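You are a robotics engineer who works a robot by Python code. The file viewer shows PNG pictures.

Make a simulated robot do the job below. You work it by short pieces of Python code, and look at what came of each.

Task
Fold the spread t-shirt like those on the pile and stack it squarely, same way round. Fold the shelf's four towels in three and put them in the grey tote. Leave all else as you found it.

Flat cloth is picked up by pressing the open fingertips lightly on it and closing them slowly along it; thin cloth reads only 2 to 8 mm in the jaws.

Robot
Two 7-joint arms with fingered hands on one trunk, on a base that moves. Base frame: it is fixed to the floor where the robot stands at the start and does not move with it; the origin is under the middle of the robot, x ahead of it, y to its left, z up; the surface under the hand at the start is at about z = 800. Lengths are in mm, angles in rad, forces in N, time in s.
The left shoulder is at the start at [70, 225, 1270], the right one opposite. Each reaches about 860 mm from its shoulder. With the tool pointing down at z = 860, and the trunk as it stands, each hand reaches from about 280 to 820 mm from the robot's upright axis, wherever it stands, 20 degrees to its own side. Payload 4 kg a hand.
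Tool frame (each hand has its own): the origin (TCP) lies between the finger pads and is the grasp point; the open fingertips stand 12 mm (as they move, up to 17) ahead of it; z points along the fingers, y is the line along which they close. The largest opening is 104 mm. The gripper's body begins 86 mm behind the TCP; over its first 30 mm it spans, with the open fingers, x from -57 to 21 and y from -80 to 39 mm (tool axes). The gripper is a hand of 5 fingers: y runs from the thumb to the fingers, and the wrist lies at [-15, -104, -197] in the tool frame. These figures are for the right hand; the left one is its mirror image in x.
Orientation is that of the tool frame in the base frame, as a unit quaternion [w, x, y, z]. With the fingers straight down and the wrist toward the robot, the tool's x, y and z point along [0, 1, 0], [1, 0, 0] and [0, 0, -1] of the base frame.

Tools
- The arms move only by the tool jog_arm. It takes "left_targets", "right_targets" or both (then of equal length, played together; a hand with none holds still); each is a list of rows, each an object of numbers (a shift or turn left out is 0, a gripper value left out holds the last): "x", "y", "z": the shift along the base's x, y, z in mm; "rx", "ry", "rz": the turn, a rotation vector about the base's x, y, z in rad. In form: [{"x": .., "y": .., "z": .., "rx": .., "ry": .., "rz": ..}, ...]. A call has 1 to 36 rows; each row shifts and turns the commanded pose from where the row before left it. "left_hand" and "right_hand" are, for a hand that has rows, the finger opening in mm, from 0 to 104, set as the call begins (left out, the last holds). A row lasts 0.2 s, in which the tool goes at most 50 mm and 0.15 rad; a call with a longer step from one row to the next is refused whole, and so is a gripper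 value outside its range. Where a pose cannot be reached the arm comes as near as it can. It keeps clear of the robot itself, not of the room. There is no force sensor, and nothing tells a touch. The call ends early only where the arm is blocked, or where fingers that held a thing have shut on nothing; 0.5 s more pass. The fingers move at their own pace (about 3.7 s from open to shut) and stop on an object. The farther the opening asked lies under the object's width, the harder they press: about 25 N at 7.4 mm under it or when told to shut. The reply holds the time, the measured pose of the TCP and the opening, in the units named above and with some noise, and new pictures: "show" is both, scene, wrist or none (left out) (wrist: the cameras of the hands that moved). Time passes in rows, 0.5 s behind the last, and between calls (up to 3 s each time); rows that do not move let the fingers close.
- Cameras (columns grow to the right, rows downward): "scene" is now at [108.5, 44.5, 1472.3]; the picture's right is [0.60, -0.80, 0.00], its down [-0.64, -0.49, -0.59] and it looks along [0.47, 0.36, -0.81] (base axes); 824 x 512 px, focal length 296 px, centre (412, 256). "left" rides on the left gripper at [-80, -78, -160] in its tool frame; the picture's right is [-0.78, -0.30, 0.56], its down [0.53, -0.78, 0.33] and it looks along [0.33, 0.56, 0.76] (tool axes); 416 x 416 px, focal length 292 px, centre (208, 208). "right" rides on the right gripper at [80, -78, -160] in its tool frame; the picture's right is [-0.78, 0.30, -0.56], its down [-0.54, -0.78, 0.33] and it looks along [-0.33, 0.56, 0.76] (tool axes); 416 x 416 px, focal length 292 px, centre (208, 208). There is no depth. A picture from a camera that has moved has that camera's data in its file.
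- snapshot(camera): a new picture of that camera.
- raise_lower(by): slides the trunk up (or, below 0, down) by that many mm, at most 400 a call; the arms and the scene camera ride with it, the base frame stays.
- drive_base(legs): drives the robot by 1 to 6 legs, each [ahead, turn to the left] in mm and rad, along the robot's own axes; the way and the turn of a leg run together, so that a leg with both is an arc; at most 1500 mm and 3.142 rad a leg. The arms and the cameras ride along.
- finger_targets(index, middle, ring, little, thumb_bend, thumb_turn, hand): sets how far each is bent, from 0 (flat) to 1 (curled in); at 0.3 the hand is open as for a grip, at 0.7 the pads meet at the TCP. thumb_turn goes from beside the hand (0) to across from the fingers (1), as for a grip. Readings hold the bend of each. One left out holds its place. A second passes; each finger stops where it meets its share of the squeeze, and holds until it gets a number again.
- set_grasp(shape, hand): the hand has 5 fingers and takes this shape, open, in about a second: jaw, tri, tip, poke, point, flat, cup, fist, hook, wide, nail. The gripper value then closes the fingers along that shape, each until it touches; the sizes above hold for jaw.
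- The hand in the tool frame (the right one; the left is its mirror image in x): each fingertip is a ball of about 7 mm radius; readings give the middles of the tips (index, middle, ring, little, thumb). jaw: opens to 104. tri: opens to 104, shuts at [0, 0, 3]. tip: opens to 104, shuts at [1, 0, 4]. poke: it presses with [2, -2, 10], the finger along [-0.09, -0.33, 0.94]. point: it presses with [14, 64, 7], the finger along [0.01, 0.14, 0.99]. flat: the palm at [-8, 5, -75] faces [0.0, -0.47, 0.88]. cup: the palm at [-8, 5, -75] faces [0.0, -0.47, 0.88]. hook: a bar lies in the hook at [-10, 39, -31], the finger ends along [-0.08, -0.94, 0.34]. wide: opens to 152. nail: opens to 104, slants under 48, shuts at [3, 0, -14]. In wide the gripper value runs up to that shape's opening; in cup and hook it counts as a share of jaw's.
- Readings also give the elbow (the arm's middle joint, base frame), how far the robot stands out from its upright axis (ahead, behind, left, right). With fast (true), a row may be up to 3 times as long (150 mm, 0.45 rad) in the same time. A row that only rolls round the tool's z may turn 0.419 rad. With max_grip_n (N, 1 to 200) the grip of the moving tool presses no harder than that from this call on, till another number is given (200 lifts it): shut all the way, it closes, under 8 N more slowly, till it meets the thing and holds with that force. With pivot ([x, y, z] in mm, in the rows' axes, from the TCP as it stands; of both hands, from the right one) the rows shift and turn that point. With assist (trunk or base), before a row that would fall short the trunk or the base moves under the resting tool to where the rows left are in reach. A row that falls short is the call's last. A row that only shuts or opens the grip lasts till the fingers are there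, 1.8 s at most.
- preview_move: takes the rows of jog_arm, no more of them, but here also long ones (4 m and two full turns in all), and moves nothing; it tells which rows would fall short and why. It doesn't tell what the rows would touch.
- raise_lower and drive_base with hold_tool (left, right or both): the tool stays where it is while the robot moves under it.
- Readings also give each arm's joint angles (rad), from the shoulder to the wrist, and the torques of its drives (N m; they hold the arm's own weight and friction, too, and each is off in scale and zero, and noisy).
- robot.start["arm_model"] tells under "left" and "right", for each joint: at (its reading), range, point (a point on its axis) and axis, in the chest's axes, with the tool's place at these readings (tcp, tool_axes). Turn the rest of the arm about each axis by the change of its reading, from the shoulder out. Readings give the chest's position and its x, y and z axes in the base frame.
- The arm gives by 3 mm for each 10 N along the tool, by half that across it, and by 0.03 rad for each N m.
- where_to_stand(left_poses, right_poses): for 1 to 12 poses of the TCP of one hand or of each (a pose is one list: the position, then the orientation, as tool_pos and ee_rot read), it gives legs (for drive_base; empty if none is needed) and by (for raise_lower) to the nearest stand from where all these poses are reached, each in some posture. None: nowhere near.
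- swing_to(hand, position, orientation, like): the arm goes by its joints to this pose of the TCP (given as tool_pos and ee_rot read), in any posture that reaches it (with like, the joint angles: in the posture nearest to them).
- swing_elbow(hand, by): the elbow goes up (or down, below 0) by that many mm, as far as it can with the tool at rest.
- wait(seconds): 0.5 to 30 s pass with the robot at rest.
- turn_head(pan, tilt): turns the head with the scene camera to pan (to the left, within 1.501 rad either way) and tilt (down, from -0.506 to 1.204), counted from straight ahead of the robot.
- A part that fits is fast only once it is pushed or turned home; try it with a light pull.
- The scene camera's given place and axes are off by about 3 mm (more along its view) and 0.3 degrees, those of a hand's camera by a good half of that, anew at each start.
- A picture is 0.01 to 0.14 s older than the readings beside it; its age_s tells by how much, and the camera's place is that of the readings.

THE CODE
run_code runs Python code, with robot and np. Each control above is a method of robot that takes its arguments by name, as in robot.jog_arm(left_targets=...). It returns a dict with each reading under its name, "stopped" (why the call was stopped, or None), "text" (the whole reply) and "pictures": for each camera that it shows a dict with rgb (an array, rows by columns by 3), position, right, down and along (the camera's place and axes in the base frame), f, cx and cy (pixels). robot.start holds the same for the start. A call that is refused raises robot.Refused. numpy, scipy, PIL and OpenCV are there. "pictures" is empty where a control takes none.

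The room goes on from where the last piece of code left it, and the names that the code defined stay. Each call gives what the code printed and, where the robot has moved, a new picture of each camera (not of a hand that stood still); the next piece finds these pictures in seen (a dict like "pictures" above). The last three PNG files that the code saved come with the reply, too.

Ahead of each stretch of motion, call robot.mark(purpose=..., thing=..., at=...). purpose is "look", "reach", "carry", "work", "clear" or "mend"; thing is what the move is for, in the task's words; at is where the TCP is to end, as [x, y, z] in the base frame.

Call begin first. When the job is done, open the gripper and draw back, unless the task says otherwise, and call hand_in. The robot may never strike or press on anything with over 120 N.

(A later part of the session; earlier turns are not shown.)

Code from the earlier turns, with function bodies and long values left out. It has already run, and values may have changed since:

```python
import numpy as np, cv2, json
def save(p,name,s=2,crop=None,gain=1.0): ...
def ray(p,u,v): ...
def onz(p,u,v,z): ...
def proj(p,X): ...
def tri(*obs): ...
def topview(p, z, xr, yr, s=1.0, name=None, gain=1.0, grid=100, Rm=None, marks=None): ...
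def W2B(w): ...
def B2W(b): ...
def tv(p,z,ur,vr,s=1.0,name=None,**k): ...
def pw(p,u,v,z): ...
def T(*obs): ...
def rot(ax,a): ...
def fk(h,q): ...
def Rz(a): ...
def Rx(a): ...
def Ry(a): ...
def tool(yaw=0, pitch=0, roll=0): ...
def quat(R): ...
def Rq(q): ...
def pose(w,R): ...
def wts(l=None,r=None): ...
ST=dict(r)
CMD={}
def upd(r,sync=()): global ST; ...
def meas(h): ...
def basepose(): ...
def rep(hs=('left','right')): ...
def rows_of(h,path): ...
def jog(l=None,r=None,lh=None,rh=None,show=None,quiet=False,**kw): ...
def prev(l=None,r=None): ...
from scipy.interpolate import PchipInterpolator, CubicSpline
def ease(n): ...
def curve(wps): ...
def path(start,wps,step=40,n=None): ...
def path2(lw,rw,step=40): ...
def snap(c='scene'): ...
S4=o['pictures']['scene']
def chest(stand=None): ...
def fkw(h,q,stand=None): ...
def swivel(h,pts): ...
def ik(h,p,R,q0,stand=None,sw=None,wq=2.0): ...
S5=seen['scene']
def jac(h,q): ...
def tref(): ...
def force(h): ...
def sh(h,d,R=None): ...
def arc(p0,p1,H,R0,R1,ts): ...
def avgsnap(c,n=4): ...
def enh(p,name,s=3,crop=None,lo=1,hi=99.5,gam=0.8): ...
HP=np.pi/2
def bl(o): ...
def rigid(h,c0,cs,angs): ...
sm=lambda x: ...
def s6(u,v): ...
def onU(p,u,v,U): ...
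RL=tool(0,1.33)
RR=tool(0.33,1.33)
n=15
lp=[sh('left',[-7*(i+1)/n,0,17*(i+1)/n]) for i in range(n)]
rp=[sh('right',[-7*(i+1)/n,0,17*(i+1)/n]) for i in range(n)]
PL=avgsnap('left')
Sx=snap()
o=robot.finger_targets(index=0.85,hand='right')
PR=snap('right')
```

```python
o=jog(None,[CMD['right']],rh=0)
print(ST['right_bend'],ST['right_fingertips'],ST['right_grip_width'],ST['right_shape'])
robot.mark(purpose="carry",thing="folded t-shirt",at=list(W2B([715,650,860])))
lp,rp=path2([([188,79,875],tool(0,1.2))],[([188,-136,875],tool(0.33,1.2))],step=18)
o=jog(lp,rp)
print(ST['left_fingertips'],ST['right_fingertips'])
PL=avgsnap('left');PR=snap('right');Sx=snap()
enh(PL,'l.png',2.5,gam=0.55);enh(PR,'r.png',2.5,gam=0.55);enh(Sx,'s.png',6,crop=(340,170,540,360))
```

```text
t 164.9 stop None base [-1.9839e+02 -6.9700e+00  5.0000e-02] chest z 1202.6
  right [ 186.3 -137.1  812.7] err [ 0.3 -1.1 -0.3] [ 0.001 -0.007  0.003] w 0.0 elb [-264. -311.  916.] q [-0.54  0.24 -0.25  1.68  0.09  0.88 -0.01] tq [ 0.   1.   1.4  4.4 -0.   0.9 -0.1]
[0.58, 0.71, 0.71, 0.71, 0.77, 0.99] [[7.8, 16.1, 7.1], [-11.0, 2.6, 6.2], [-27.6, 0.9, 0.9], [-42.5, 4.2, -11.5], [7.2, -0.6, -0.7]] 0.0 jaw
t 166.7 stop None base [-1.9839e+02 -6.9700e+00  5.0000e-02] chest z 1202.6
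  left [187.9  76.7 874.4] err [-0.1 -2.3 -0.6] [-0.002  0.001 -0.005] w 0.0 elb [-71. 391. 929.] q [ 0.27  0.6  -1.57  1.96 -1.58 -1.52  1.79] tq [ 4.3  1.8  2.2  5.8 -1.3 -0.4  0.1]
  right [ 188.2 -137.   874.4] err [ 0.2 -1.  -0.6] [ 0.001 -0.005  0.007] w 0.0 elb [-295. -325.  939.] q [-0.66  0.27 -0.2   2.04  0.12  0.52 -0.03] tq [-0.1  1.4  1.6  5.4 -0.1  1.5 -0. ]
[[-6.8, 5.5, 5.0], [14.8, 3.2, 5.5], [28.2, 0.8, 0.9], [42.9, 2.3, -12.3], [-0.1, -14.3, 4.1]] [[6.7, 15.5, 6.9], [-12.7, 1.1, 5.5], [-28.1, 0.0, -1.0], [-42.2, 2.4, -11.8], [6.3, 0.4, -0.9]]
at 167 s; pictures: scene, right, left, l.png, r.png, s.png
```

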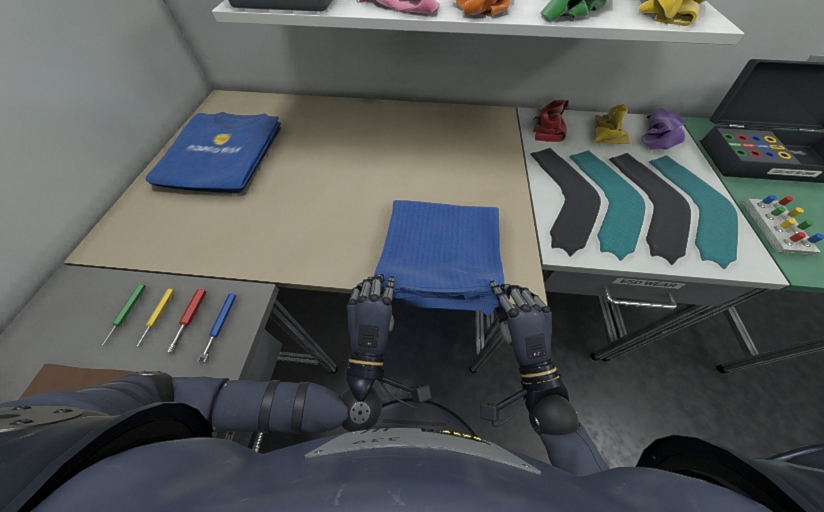

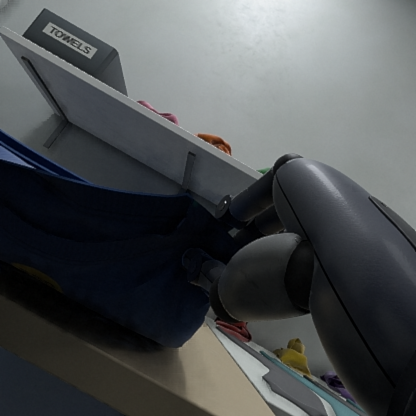

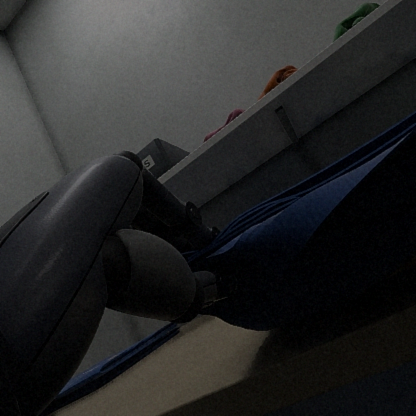

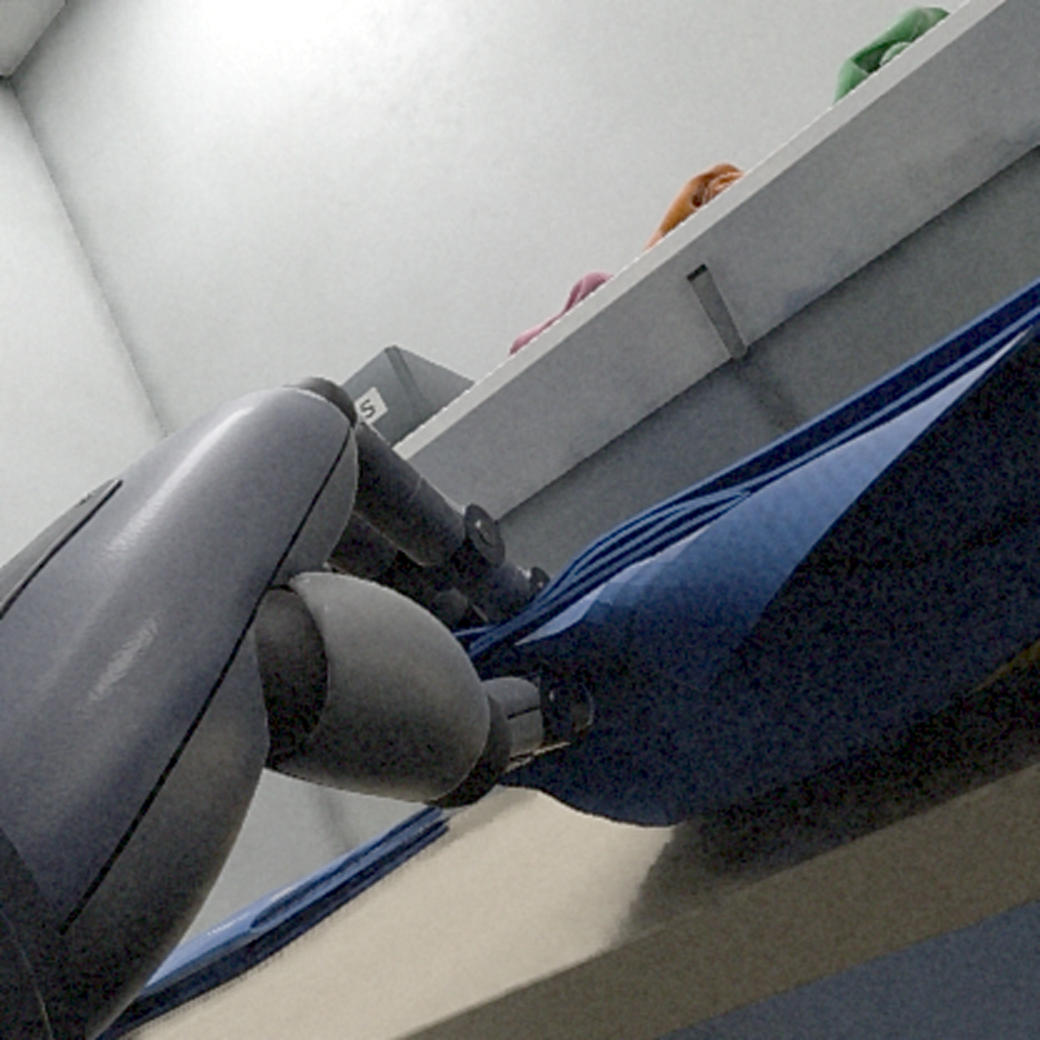

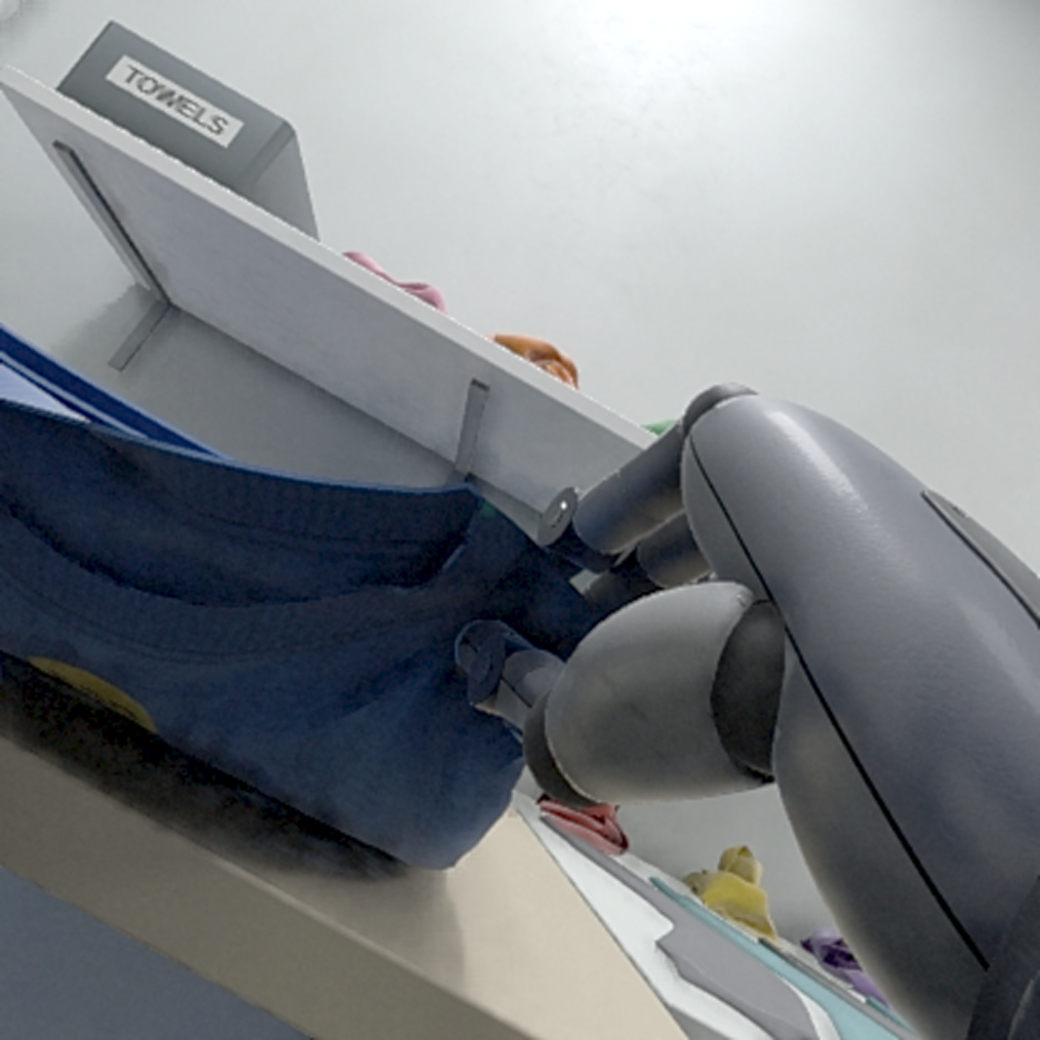

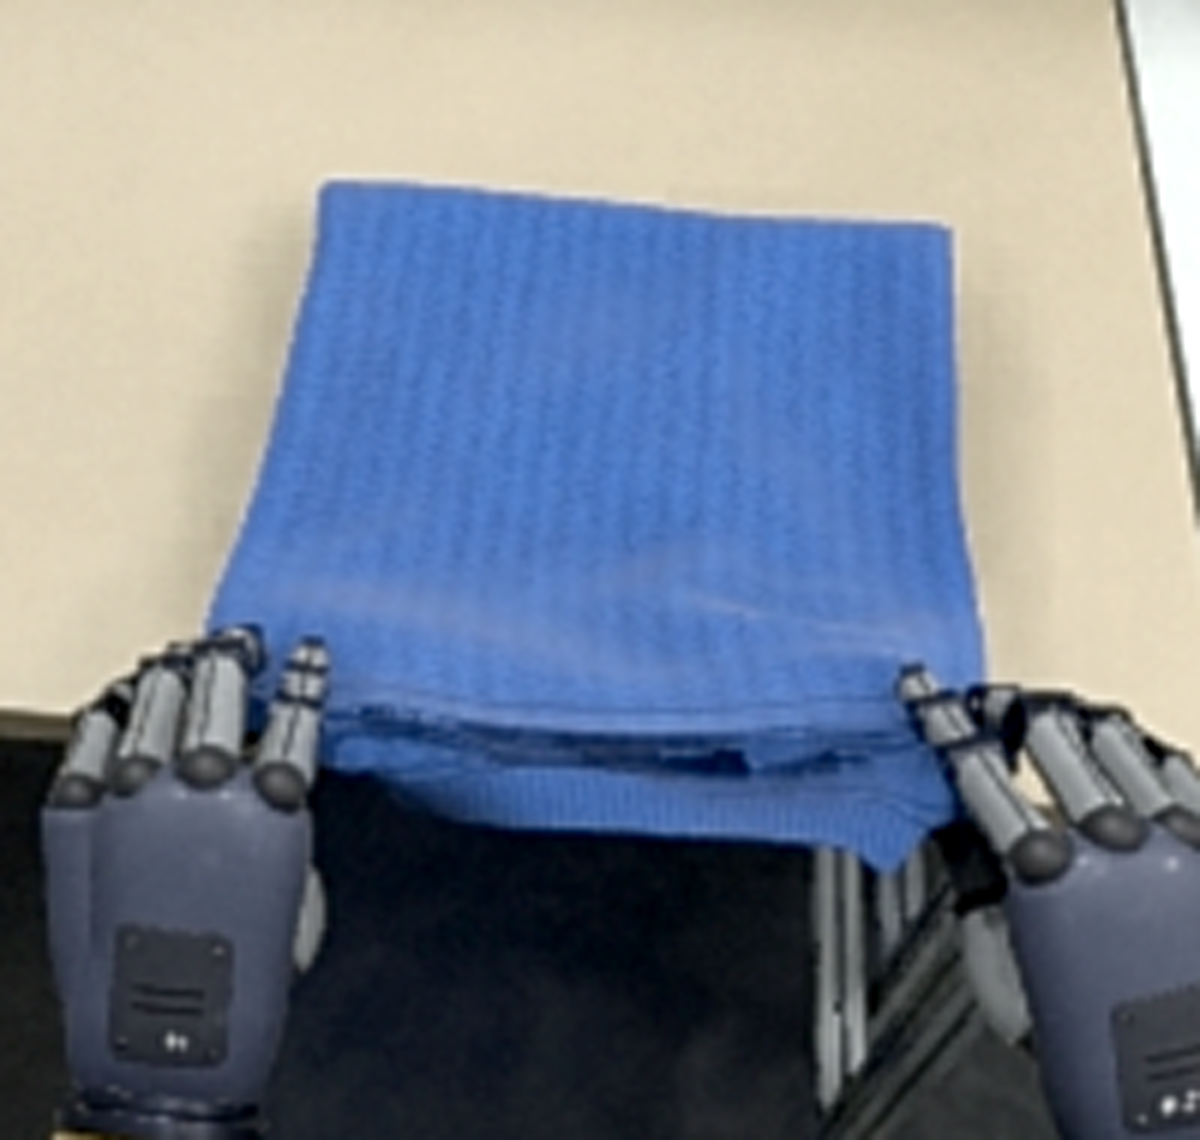

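```python
for p_,nm in((S4,'t0.png'),(Sx,'t1.png')):
    _=tv(p_,830,(400,840),(470,840),2.0,nm,gain=1.4,grid=50)
def lay_path(h,ys):
    V=761 if h=='left' else 546
    return [([u,V,z],tool(y,p)) for (u,z,p),y in zip([(425,1160,0.6),(440,1135,0.6),(520,1068,0.6),(600,990,0.6),(680,905,0.6),(712,868,0.6)],ys)]
for st in((92,78,0.45,1090),(92,78,0.42,1070)):
  print(st)
  for h,ys,sw in(('left',[0.1]*2+[0.15,0.2,0.25,0.25],0.8),('right',[0.9,0.9,0.8,0.7,0.6,0.58],1.3)):
    q=np.array([0.9,0.3,-1.0,1.3,0.3,-0.8,0.8])
    for p,R in lay_path(h,ys):
        q,e,pts=ik(h,np.array(p,float),R,q,stand=st,sw=sw,wq=0.5);print(' ',h,p,q.round(2),round(e,1),'elb',pts[3].round(),'wr',pts[5].round(),round(np.linalg.norm(pts[5]-pts[1])))
```

```text
(92, 78, 0.45, 1090)
  left [425, 761, 1160] [ 1.12  1.21 -0.32  1.44  1.59 -1.14 -0.28] 0.0 elb [  32.  638. 1053.] wr [ 227.  756. 1264.] 507
  left [440, 761, 1135] [ 1.02  1.17 -0.27  1.46  1.55 -1.11 -0.29] 0.0 elb [  39.  636. 1037.] wr [ 242.  756. 1239.] 505
  left [520, 761, 1068] [ 0.99  0.98 -0.34  1.39  1.34 -0.97 -0.26] 0.0 elb [  91.  628. 1002.] wr [ 322.  746. 1172.] 516
  left [600, 761, 990] [ 1.    0.79 -0.46  1.21  1.19 -0.78 -0.27] 0.0 elb [146. 608. 977.] wr [ 403.  736. 1094.] 549
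  left [680, 761, 905] [ 1.08  0.57 -0.6   0.83  1.21 -0.53 -0.43] 0.0 elb [216. 575. 972.] wr [ 485.  727. 1009.] 602
  left [712, 761, 868] [ 1.19  0.43 -0.68  0.48  1.54 -0.43 -0.81] 0.0 elb [262. 550. 990.] wr [517. 726. 972.] 631
  right [425, 546, 1160] [ 1.68 -0.33 -1.11  1.42  0.44 -1.51  1.09] 0.0 elb [ 472.  149. 1132.] wr [ 314.  382. 1264.] 511
  right [440, 546, 1135] [ 1.63 -0.29 -1.16  1.45  0.42 -1.47  1.11] 0.0 elb [ 483.  141. 1118.] wr [ 329.  382. 1239.] 505
  right [520, 546, 1068] [ 1.53 -0.19 -1.27  1.4   0.33 -1.36  1.17] 0.0 elb [ 506.  118. 1082.] wr [ 393.  394. 1172.] 515
  right [600, 546, 990] [ 1.42 -0.14 -1.36  1.25  0.21 -1.2   1.25] 0.0 elb [ 513.  105. 1046.] wr [ 459.  407. 1094.] 542
  right [680, 546, 905] [ 1.32 -0.18 -1.43  0.93  0.09 -0.99  1.34] 0.0 elb [ 499.  113. 1014.] wr [ 525.  422. 1009.] 590
  right [712, 546, 868] [ 1.29 -0.23 -1.45  0.73  0.04 -0.84  1.39] 0.0 elb [ 486.  124. 1004.] wr [555. 425. 972.] 613
(92, 78, 0.42, 1070)
  left [425, 761, 1160] [ 1.19  1.25 -0.37  1.42  1.62 -1.17 -0.27] 0.0 elb [  37.  640. 1047.] wr [ 227.  756. 1264.] 511
  left [440, 761, 1135] [ 1.08  1.21 -0.29  1.44  1.58 -1.13 -0.28] 0.0 elb [  44.  639. 1030.] wr [ 242.  756. 1239.] 507
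  left [520, 761, 1068] [ 1.01  1.03 -0.33  1.4   1.36 -1.   -0.24] 0.0 elb [ 95. 632. 993.] wr [ 322.  746. 1172.] 516
  left [600, 761, 990] [ 1.01  0.84 -0.43  1.24  1.19 -0.82 -0.24] 0.0 elb [149. 613. 965.] wr [ 403.  736. 1094.] 544
  left [680, 761, 905] [ 1.07  0.63 -0.58  0.9   1.16 -0.58 -0.35] 0.0 elb [215. 582. 955.] wr [ 485.  727. 1009.] 594
  left [712, 761, 868] [ 1.15  0.51 -0.65  0.62  1.37 -0.47 -0.62] 0.0 elb [254. 561. 966.] wr [517. 727. 972.] 622
  right [425, 546, 1160] [ 1.72 -0.37 -1.07  1.36  0.47 -1.49  1.05] 0.0 elb [ 462.  146. 1125.] wr [ 314.  382. 1264.] 523
  right [440, 546, 1135] [ 1.67 -0.33 -1.12  1.4   0.45 -1.45  1.07] 0.0 elb [ 474.  139. 1110.] wr [ 329.  382. 1239.] 516
  right [520, 546, 1068] [ 1.57 -0.24 -1.24  1.35  0.36 -1.34  1.14] 0.0 elb [ 497.  118. 1075.] wr [ 393.  394. 1172.] 524
  right [600, 546, 990] [ 1.46 -0.19 -1.34  1.21  0.25 -1.19  1.21] 0.0 elb [ 506.  105. 1038.] wr [ 459.  407. 1094.] 549
  right [680, 546, 905] [ 1.36 -0.23 -1.42  0.9   0.13 -0.98  1.31] 0.0 elb [ 493.  113. 1006.] wr [ 525.  422. 1009.] 594
  right [712, 546, 868] [ 1.32 -0.28 -1.44  0.69  0.08 -0.83  1.34] 0.0 elb [479. 125. 996.] wr [555. 425. 972.] 616
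at 167 s; pictures: t0.png, t1.png
```

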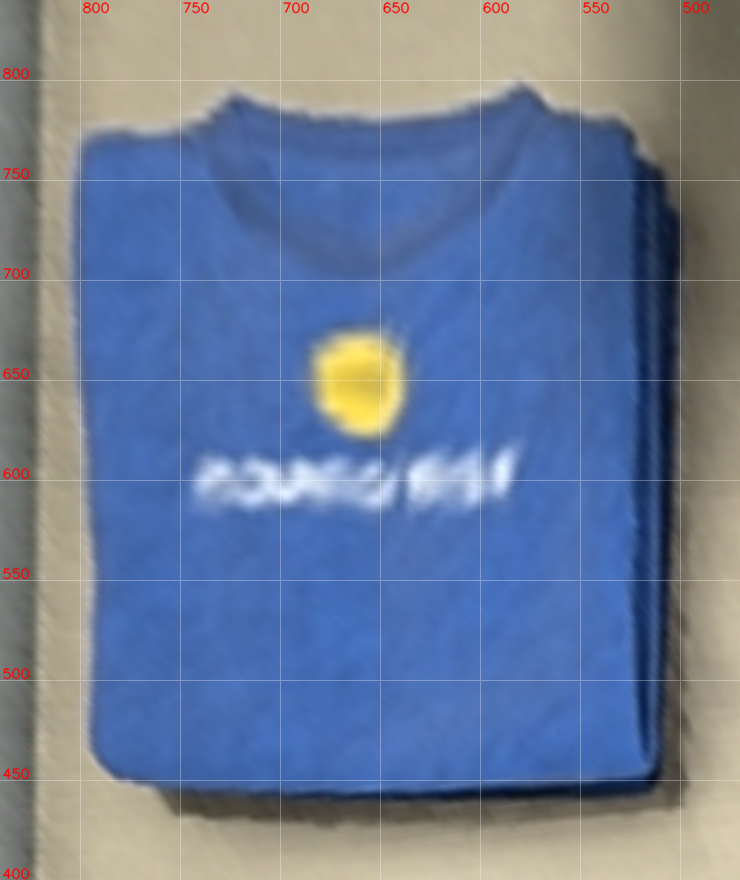

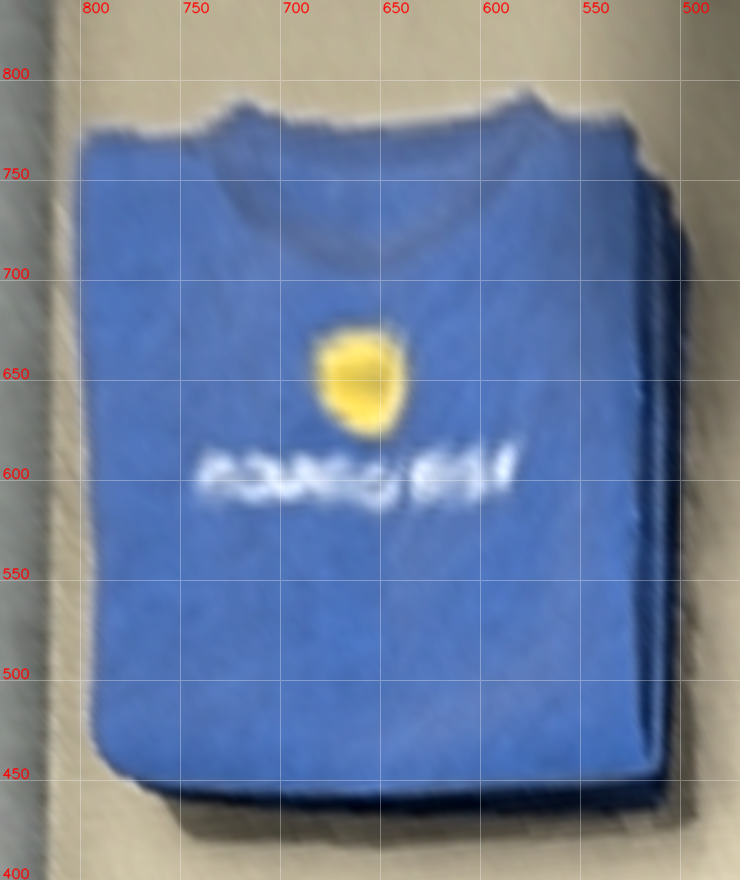

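```python
b=basepose();stf=np.array([92,73,0.49])
mrel=Rz(b[2]-stf[2])[:2,:2]@(np.array([415,657.5])-stf[:2])+b[:2];phi=b[2]-stf[2];print(mrel,phi)
def pair(m,ph,yl,yr,pl,pr=None,half=107.5):
    m=np.array(m,float);d=np.array([-np.sin(ph),np.cos(ph),0])*half
    return (m+d,tool(ph+yl,pl)),(m-d,tool(ph+yr,pl if pr is None else pr))
def pairpath(keys,n):
    K=np.array(keys,float)
    seg=np.maximum(np.linalg.norm(np.diff(K[:,:3],axis=0),axis=1),300*np.abs(np.diff(K[:,3:7],axis=0)).max(1))
    s=np.r_[0,np.cumsum(seg)]/seg.sum();f=PchipInterpolator(s,K)
    out=[pair(k[:3],k[3],k[4],k[5],k[6],half=k[7]) for k in f(np.clip(ease(n),0,1))]
    return [a for a,_ in out],[a for _,a in out]
keys=[[188,-28.5,875,0,0,0.33,1.2,107.5],[270,-25,1020,0,0,0.33,0.9,107.5],[315,0,1135,0,0.05,0.4,0.7,107.5],[335,150,1168,-0.15,0.1,0.6,0.6,107.5],[mrel[0],mrel[1],1168,phi,0.2,1.0,0.6,107.5]]
lp,rp=pairpath(keys,26)
o=prev(lp,rp)
if 'every row' in o['text']:
    o=jog(lp,rp)
    print(ST['left_fingertips'],ST['right_fingertips'])
    PL=avgsnap('left');PR=snap('right');Sx=snap()
    enh(PL,'l.png',2,gam=0.7);enh(PR,'r.png',2,gam=0.7);enh(Sx,'s.png',3,crop=(0,0,450,350))
```

```text
[344.36442336 382.10824446] -0.444
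right hand would fall short: row 7, 8, 9, 10, 11 (row 7: joint 4 at its end (1 is at the shoulder); short by 6.0 mm and 0.017 rad; another posture of the arm reaches the last pose; with assist the robot looks for a place from which the rows are in reach)
left fingertips at the last pose, as now bent (base frame): [[182.0, 586.0, 1166.0], [178.0, 606.0, 1164.0], [171.0, 619.0, 1167.0], [163.0, 633.0, 1178.0], [165.0, 590.0, 1156.0]]
right fingertips at the last pose, as now bent (base frame): [[170.0, 395.0, 1171.0], [178.0, 373.0, 1164.0], [188.0, 361.0, 1168.0], [196.0, 349.0, 1179.0], [160.0, 381.0, 1169.0]]
at 167 s; pictures: scene
```

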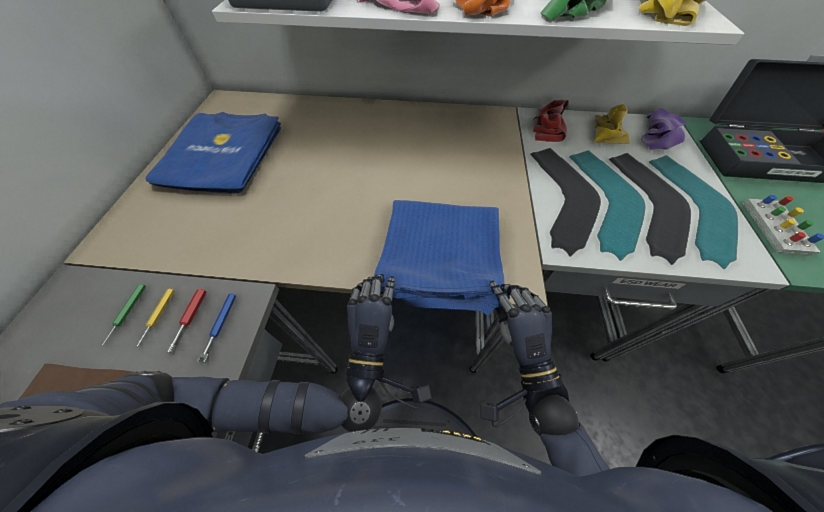

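```python
keys=[[188,-28.5,875,0,0,0.33,1.2,107.5],[310,-25,1005,0,0,0.33,0.9,107.5],[385,0,1130,0,0.05,0.4,0.7,107.5],[385,150,1168,-0.15,0.1,0.6,0.6,107.5],[mrel[0],mrel[1],1168,phi,0.2,1.0,0.6,107.5]]
lp,rp=pairpath(keys,26)
o=prev(lp,rp)
if 'every row' in o['text']:
    o=jog(lp,rp)
    print(ST['left_fingertips'],ST['right_fingertips'])
    PL=avgsnap('left');PR=snap('right');Sx=snap()
    enh(PL,'l.png',2,gam=0.7);enh(PR,'r.png',2,gam=0.7);enh(Sx,'s.png',3,crop=(0,0,450,350))
```

```text
every row is in reach
left fingertips at the last pose, as now bent (base frame): [[182.0, 587.0, 1166.0], [178.0, 606.0, 1164.0], [172.0, 619.0, 1167.0], [163.0, 633.0, 1178.0], [165.0, 590.0, 1156.0]]
right fingertips at the last pose, as now bent (base frame): [[170.0, 395.0, 1171.0], [178.0, 373.0, 1164.0], [188.0, 361.0, 1168.0], [196.0, 349.0, 1179.0], [160.0, 381.0, 1169.0]]
t 173.3 stop None base [-1.9839e+02 -6.9700e+00  5.0000e-02] chest z 1202.4
  left [ 390.9  477.  1167.3] err [ 0.4 -2.2 -0.7] [-0.002 -0.001 -0.006] w 0.0 elb [ -83.  540. 1149.] q [ 0.71  1.32 -0.31  1.6   1.63 -0.76 -0.24] tq [ 9.8 11.2  7.5  1.1 -0.   1.3 -0. ]
  right [ 298.7  283.7 1168.1] err [ 0.5 -1.4  0.1] [-0.002  0.     0.001] w 0.0 elb [ 196. -130. 1201.] q [ 1.55 -0.2  -1.34  1.58  0.38 -1.37  1.25] tq [12.  -0.1  8.2  0.8 -0.8  0.3 -0.1]
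[[-5.5, 3.6, 5.8], [14.3, 1.0, 6.1], [27.9, 1.0, 0.2], [42.9, 2.3, -12.3], [-0.8, -13.7, 4.6]] [[6.1, 14.9, 6.5], [-11.8, 0.0, 5.2], [-28.1, 0.0, -1.0], [-42.2, 2.4, -11.8], [6.5, -0.9, -0.5]]
at 174 s; pictures: scene, right, left, l.png, r.png, s.png
```

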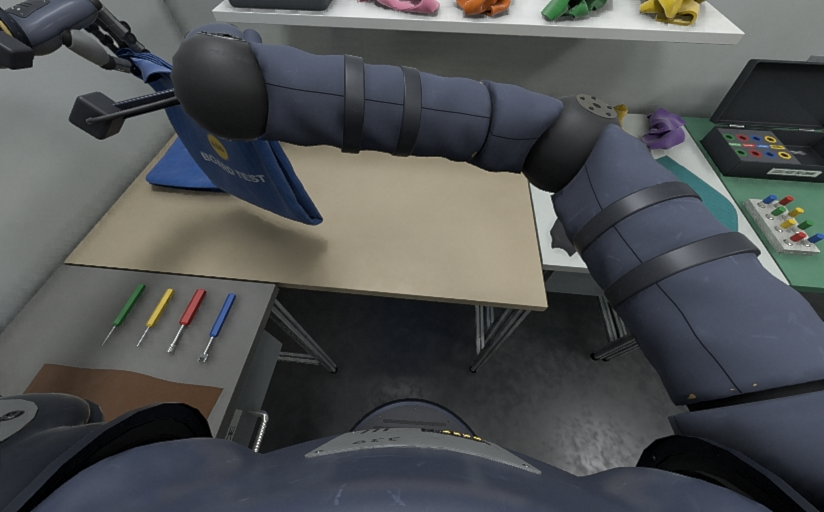

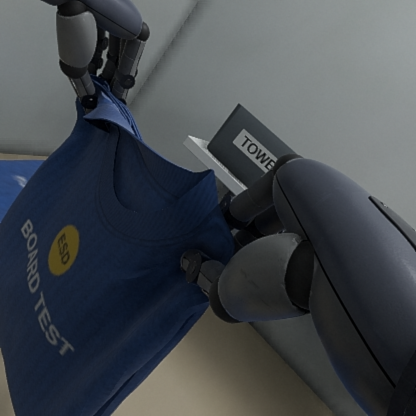

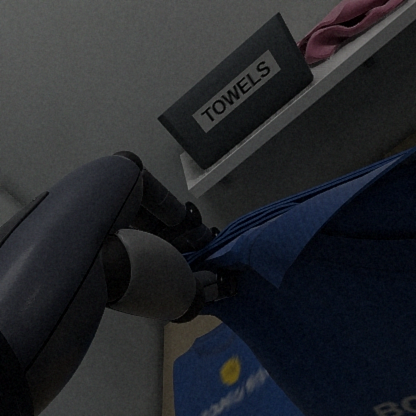

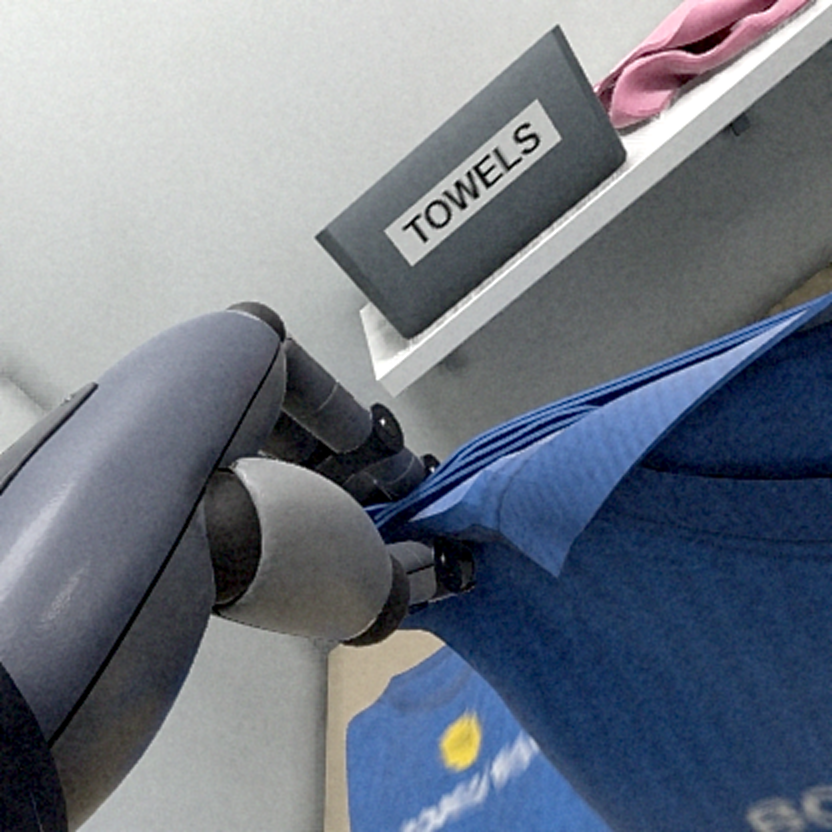

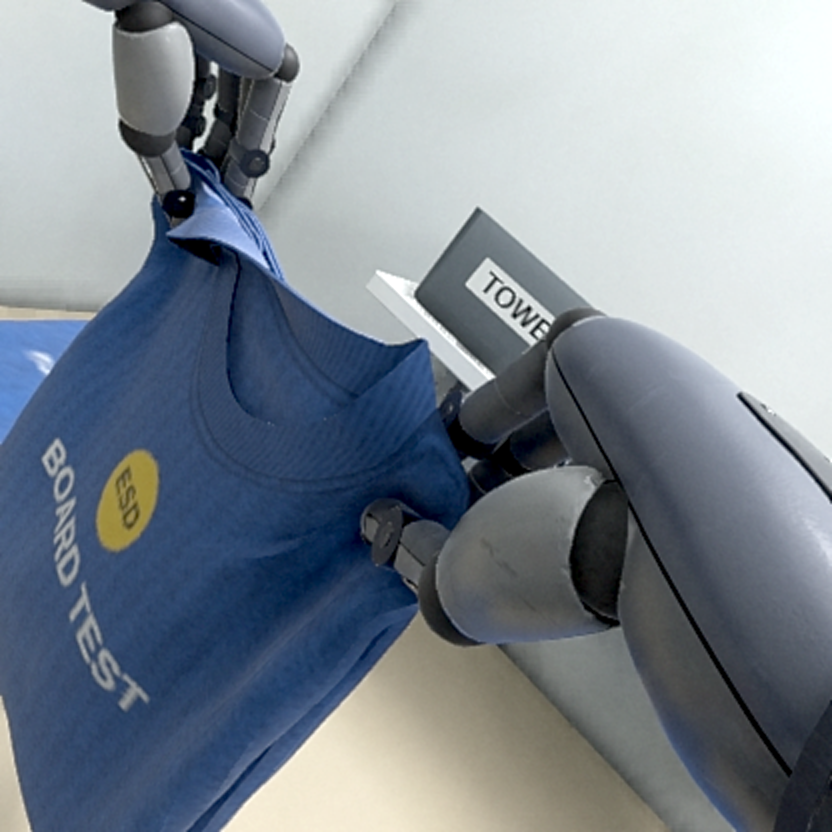

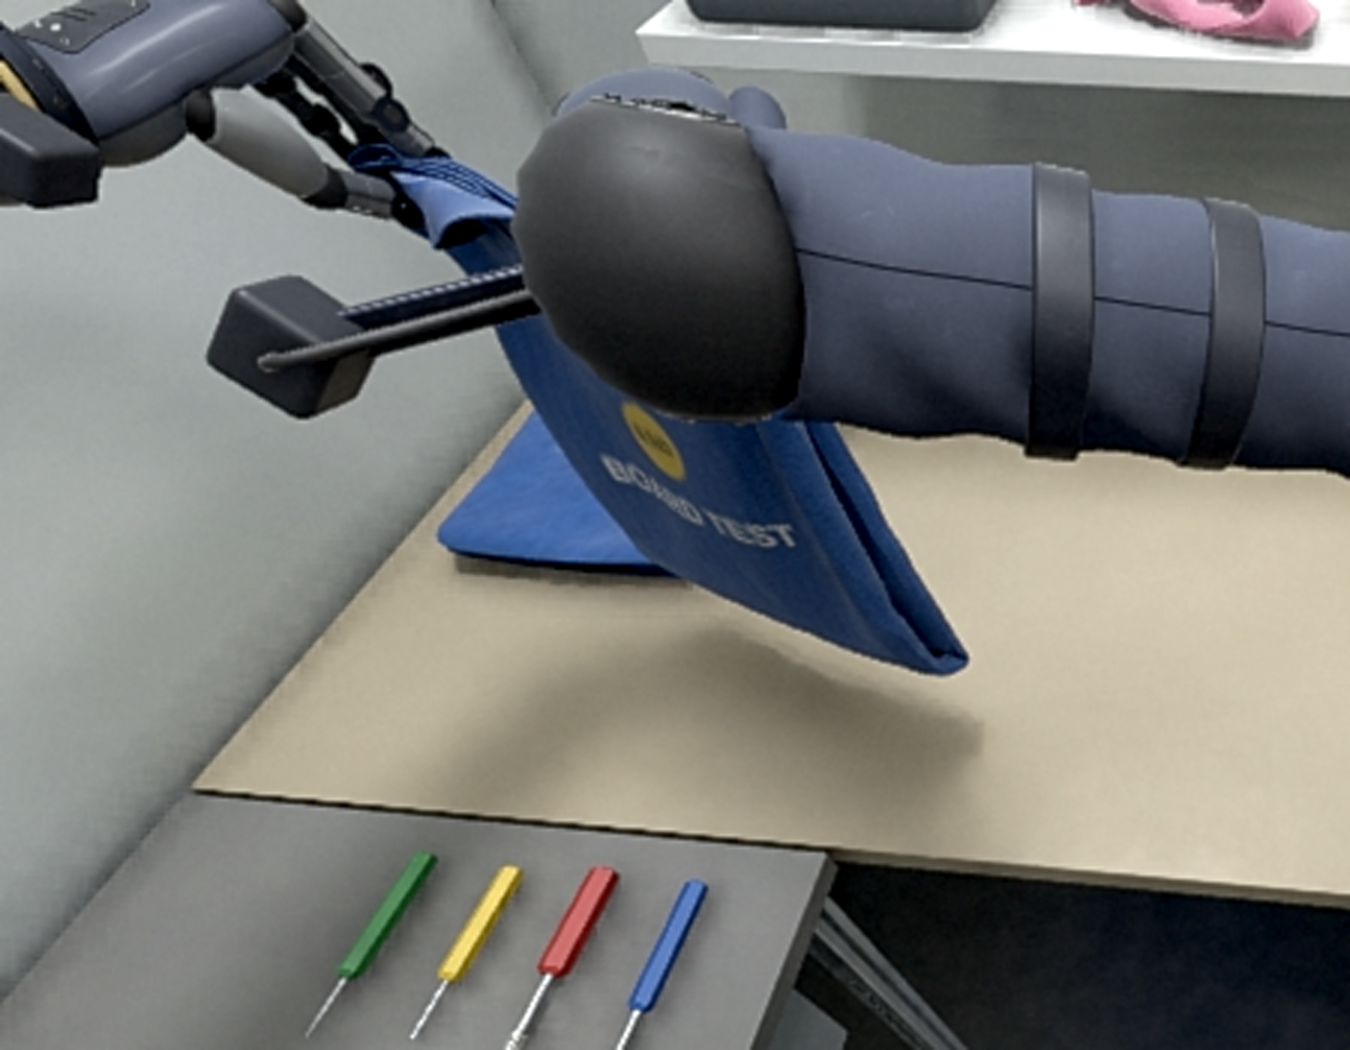

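```python
def wts(l=None,r=None):
    kw={}
    if l: kw['left_poses']=[pose(*a) for a in l]
    if r: kw['right_poses']=[pose(*a) for a in r]
    o=robot.where_to_stand(**kw);legs=o.get('legs')
    if legs is None: print('none');return
    x,y,th=basepose()
    for a,t in legs:
        if abs(t)<1e-6: x+=a*np.cos(th);y+=a*np.sin(th)
        else: x+=a/t*(np.sin(th+t)-np.sin(th));y+=-a/t*(np.cos(th+t)-np.cos(th))
        th+=t
    print('stand',round(x),round(y),round(th,2),'chest',ST['chest position'][2]+o['by'])
for u,z in((900,850),(950,850),(990,850),(900,700),(800,500),(700,300),(600,150)):
    print(u,z,end=' ');wts(l=[([u,220,z],tool(0,0.8))],r=[([u,-220,z],tool(0,0.8))])
wts(l=[([715,765,868],tool(0.35,0.6))],r=[([715,550,868],tool(0.6,0.6))])
```

```text
900 850 stand 98 81 0.05 chest 1002.4000000000001
950 850 stand 98 81 0.05 chest 1002.4000000000001
990 850 none
900 700 stand 98 81 0.05 chest 602.4000000000001
800 500 stand 26 3 0.05 chest 602.4000000000001
700 300 stand 26 3 0.05 chest 602.4000000000001
600 150 stand 26 3 0.05 chest 602.4000000000001
none
at 174 s; pictures: scene
```

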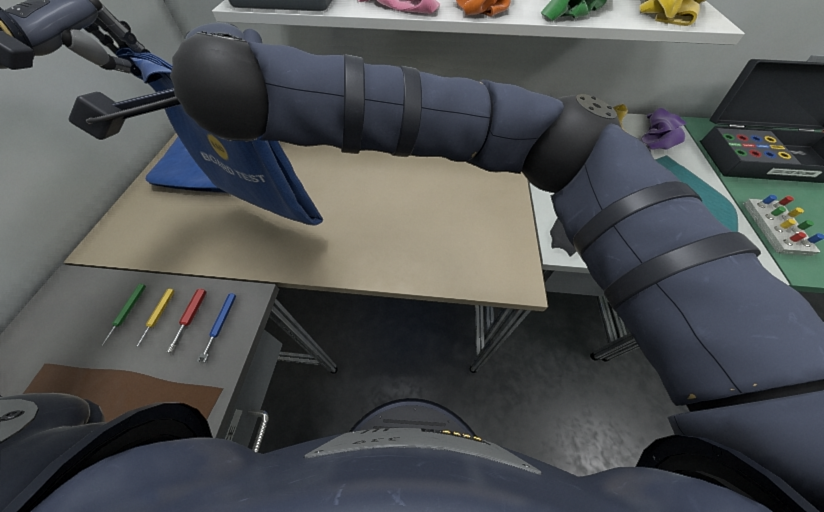

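```python
import re
def rel(x,y,dz):
    b=basepose();p=Rz(b[2])@np.array([x,y,0.]);return np.array([b[0]+p[0],b[1]+p[1],ST['chest position'][2]+dz])
def probe(h,pre,line):
    rows=pre+line
    o=robot.preview_move(**{h+'_targets':rows_of(h,rows)});t=o['text'].split('\n')[0]
    m=re.search(r'\(row (\d+): ([^;]*);( short by [\d.]+ mm)?',t)
    return (int(m.group(1))-len(pre),m.group(2),m.group(3)) if m else None
hb=basepose()[2]
for dz in(-150,-200,-240,-280,-320,-360,-420):
    out=[]
    for x in(0,130,160):
        R=tool(hb-HP,1.1)
        pre=[(rel(420,300,dz),tool(hb-0.8,0.8)),(rel(300,300,dz),R),(rel(x,300,dz),R)]
        ys=np.arange(290,-21,-10);res=probe('left',pre,[(rel(x,y,dz),R) for y in ys])
        out.append((x,None if res is None else (ys[res[0]-1] if res[0]>0 else 'pre',res[1][:28])))
    print(dz,out)
```

```text
-150 [(0, ('pre', 'joint 1, 6 at its end (1 is ')), (130, (np.int64(160), 'joint 4 at its end (1 is at ')), (160, (np.int64(140), 'joint 4 at its end (1 is at '))]
-200 [(0, ('pre', 'joint 1, 6 at its end (1 is ')), (130, (np.int64(150), 'the arm would meet the robot')), (160, (np.int64(100), 'the arm would meet the robot'))]
-240 [(0, ('pre', 'joint 1, 6 at its end (1 is ')), (130, (np.int64(110), 'the arm would meet the robot')), (160, (np.int64(90), 'the arm would meet the robot'))]
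-280 [(0, ('pre', 'joint 1, 6 at its end (1 is ')), (130, None), (160, None)]
-320 [(0, ('pre', 'joint 1, 6 at its end (1 is ')), (130, None), (160, None)]
-360 [(0, None), (130, None), (160, None)]
-420 [(0, None), (130, None), (160, None)]
at 174 s; pictures: scene
```

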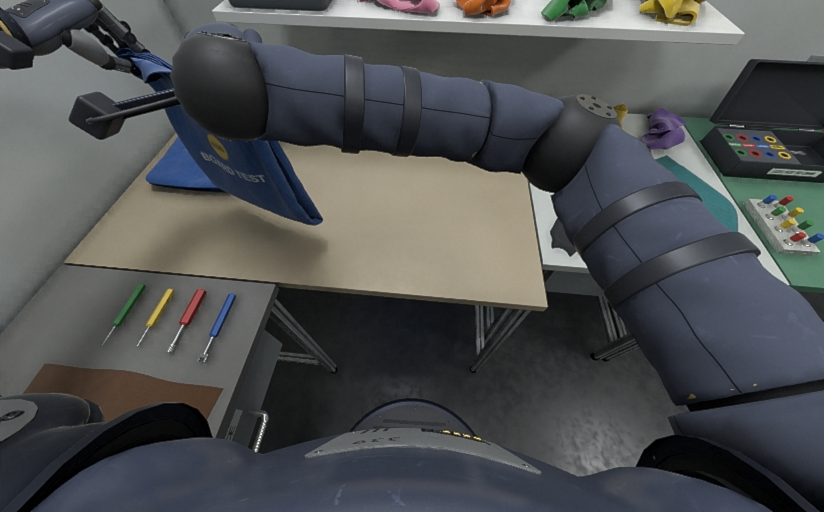

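```python
p=snap('scene');save(p,'a.png',2)
save(S5,'b.png',2)
print(B2W(p['position']))
```

```text
[-7.98910173e+01  4.74716479e-01  1.40010000e+03]
at 174 s; pictures: a.png, b.png
```

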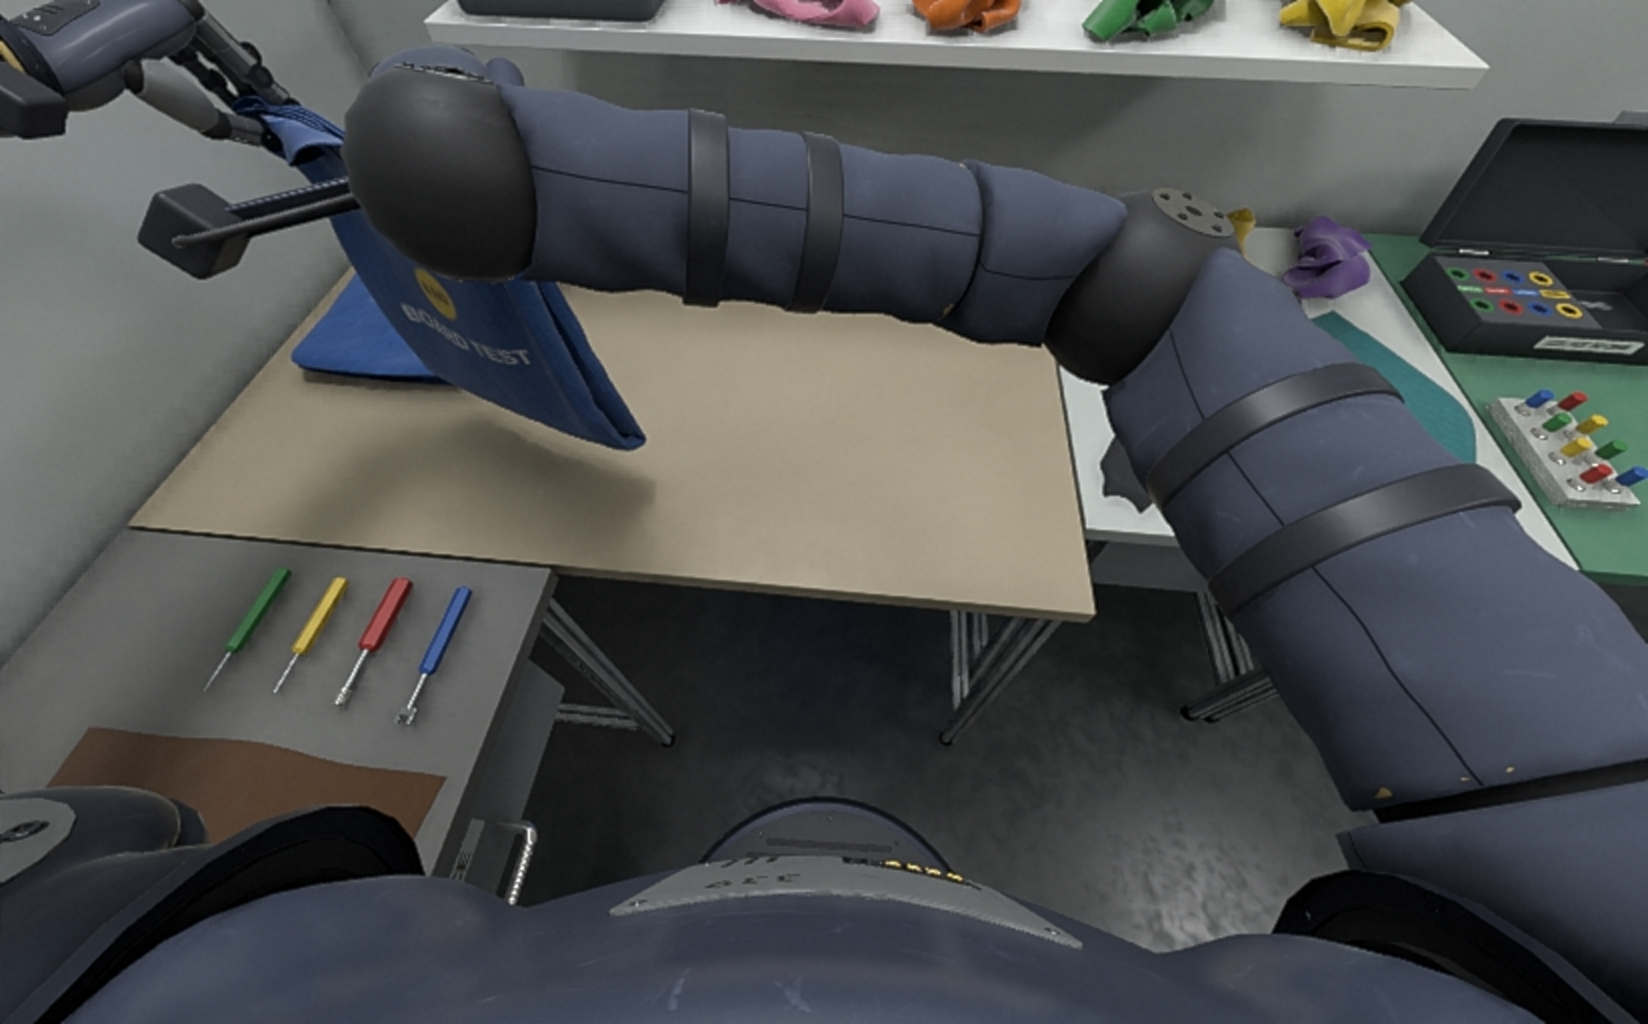

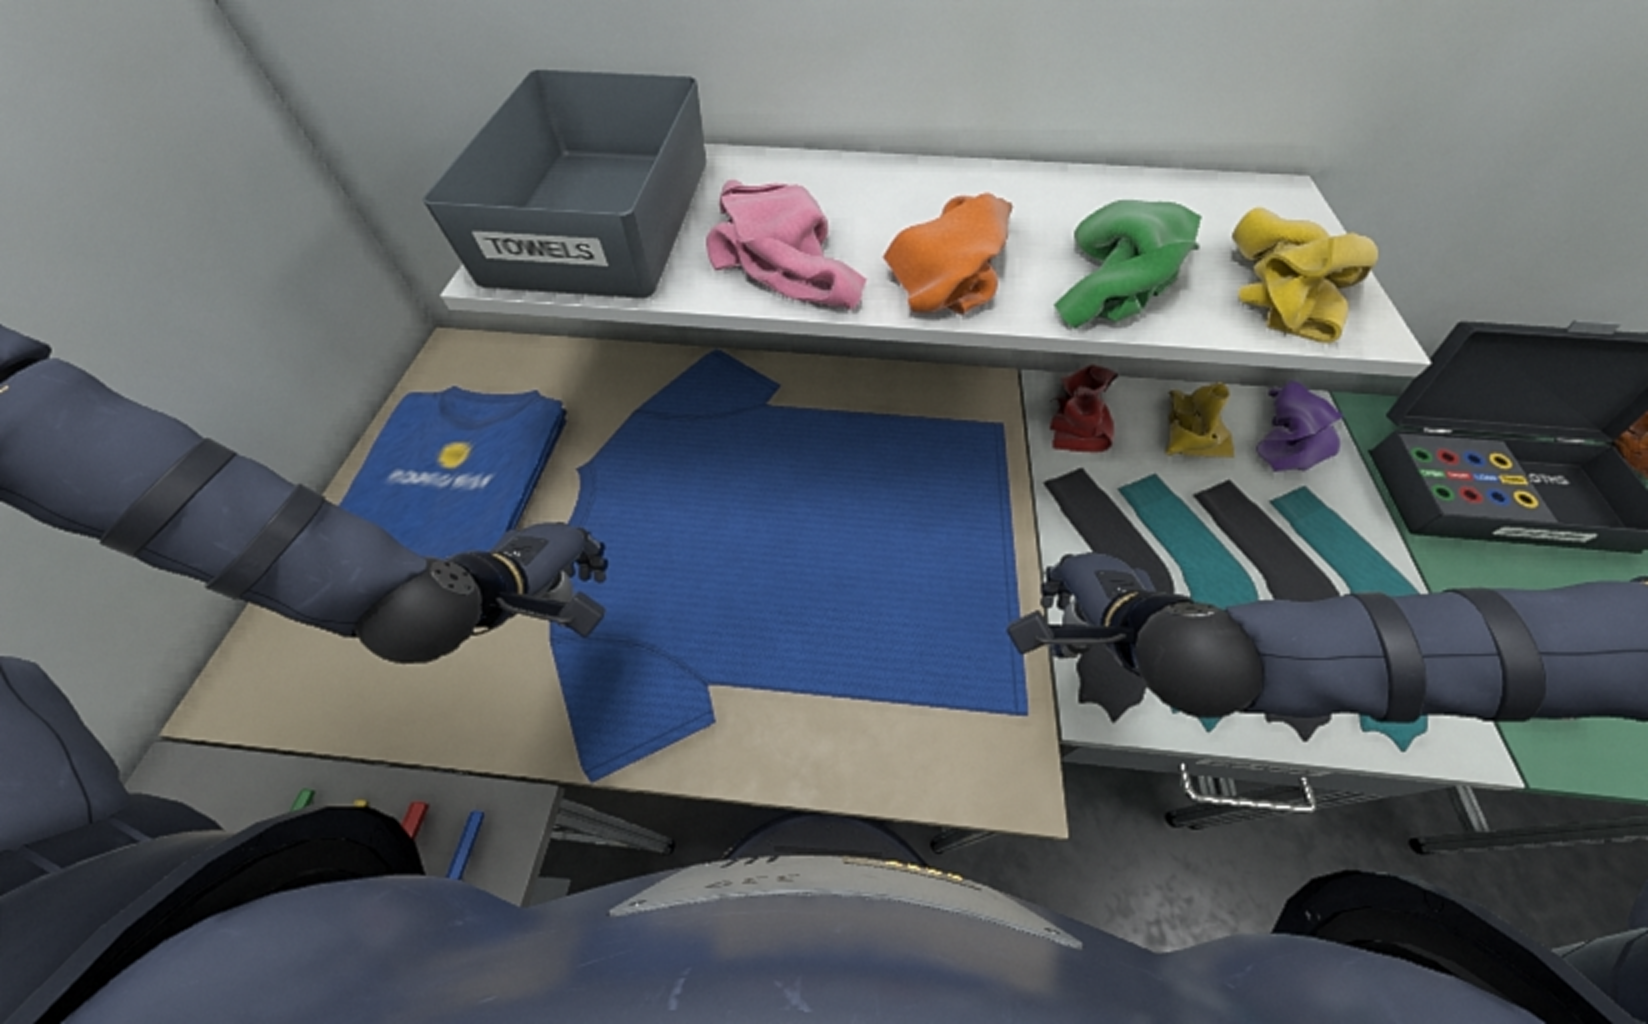

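```python
robot.mark(purpose='carry',thing='folded t-shirt',at=list(W2B([415,765,1168])))
o=robot.drive_base(legs=[[303.4,0.44]]);upd(o,('left','right'));rep()
o=robot.turn_head(pan=0.35,tilt=0.85);upd(o)
save(o['pictures']['scene'],'a.png',2)
```

```text
t 177.0 stop None base [86.09 67.78  0.47] chest z 1202.4
  left [ 418.4  754.4 1167.4] err [0. 0. 0.] [0. 0. 0.] w 0.0 elb [ -39.  613. 1150.] q [ 0.71  1.32 -0.31  1.61  1.62 -0.76 -0.22] tq [ 9.5 10.6  7.3  1.1  0.1  1.3  0. ]
  right [ 415.7  540.2 1167.6] err [0. 0. 0.] [0. 0. 0.] w 0.0 elb [ 495.  121. 1200.] q [ 1.55 -0.2  -1.34  1.58  0.38 -1.37  1.25] tq [11.6 -0.5  8.1  0.8 -0.9  0.4 -0.1]
at 179 s; pictures: scene, right, left, a.png
```

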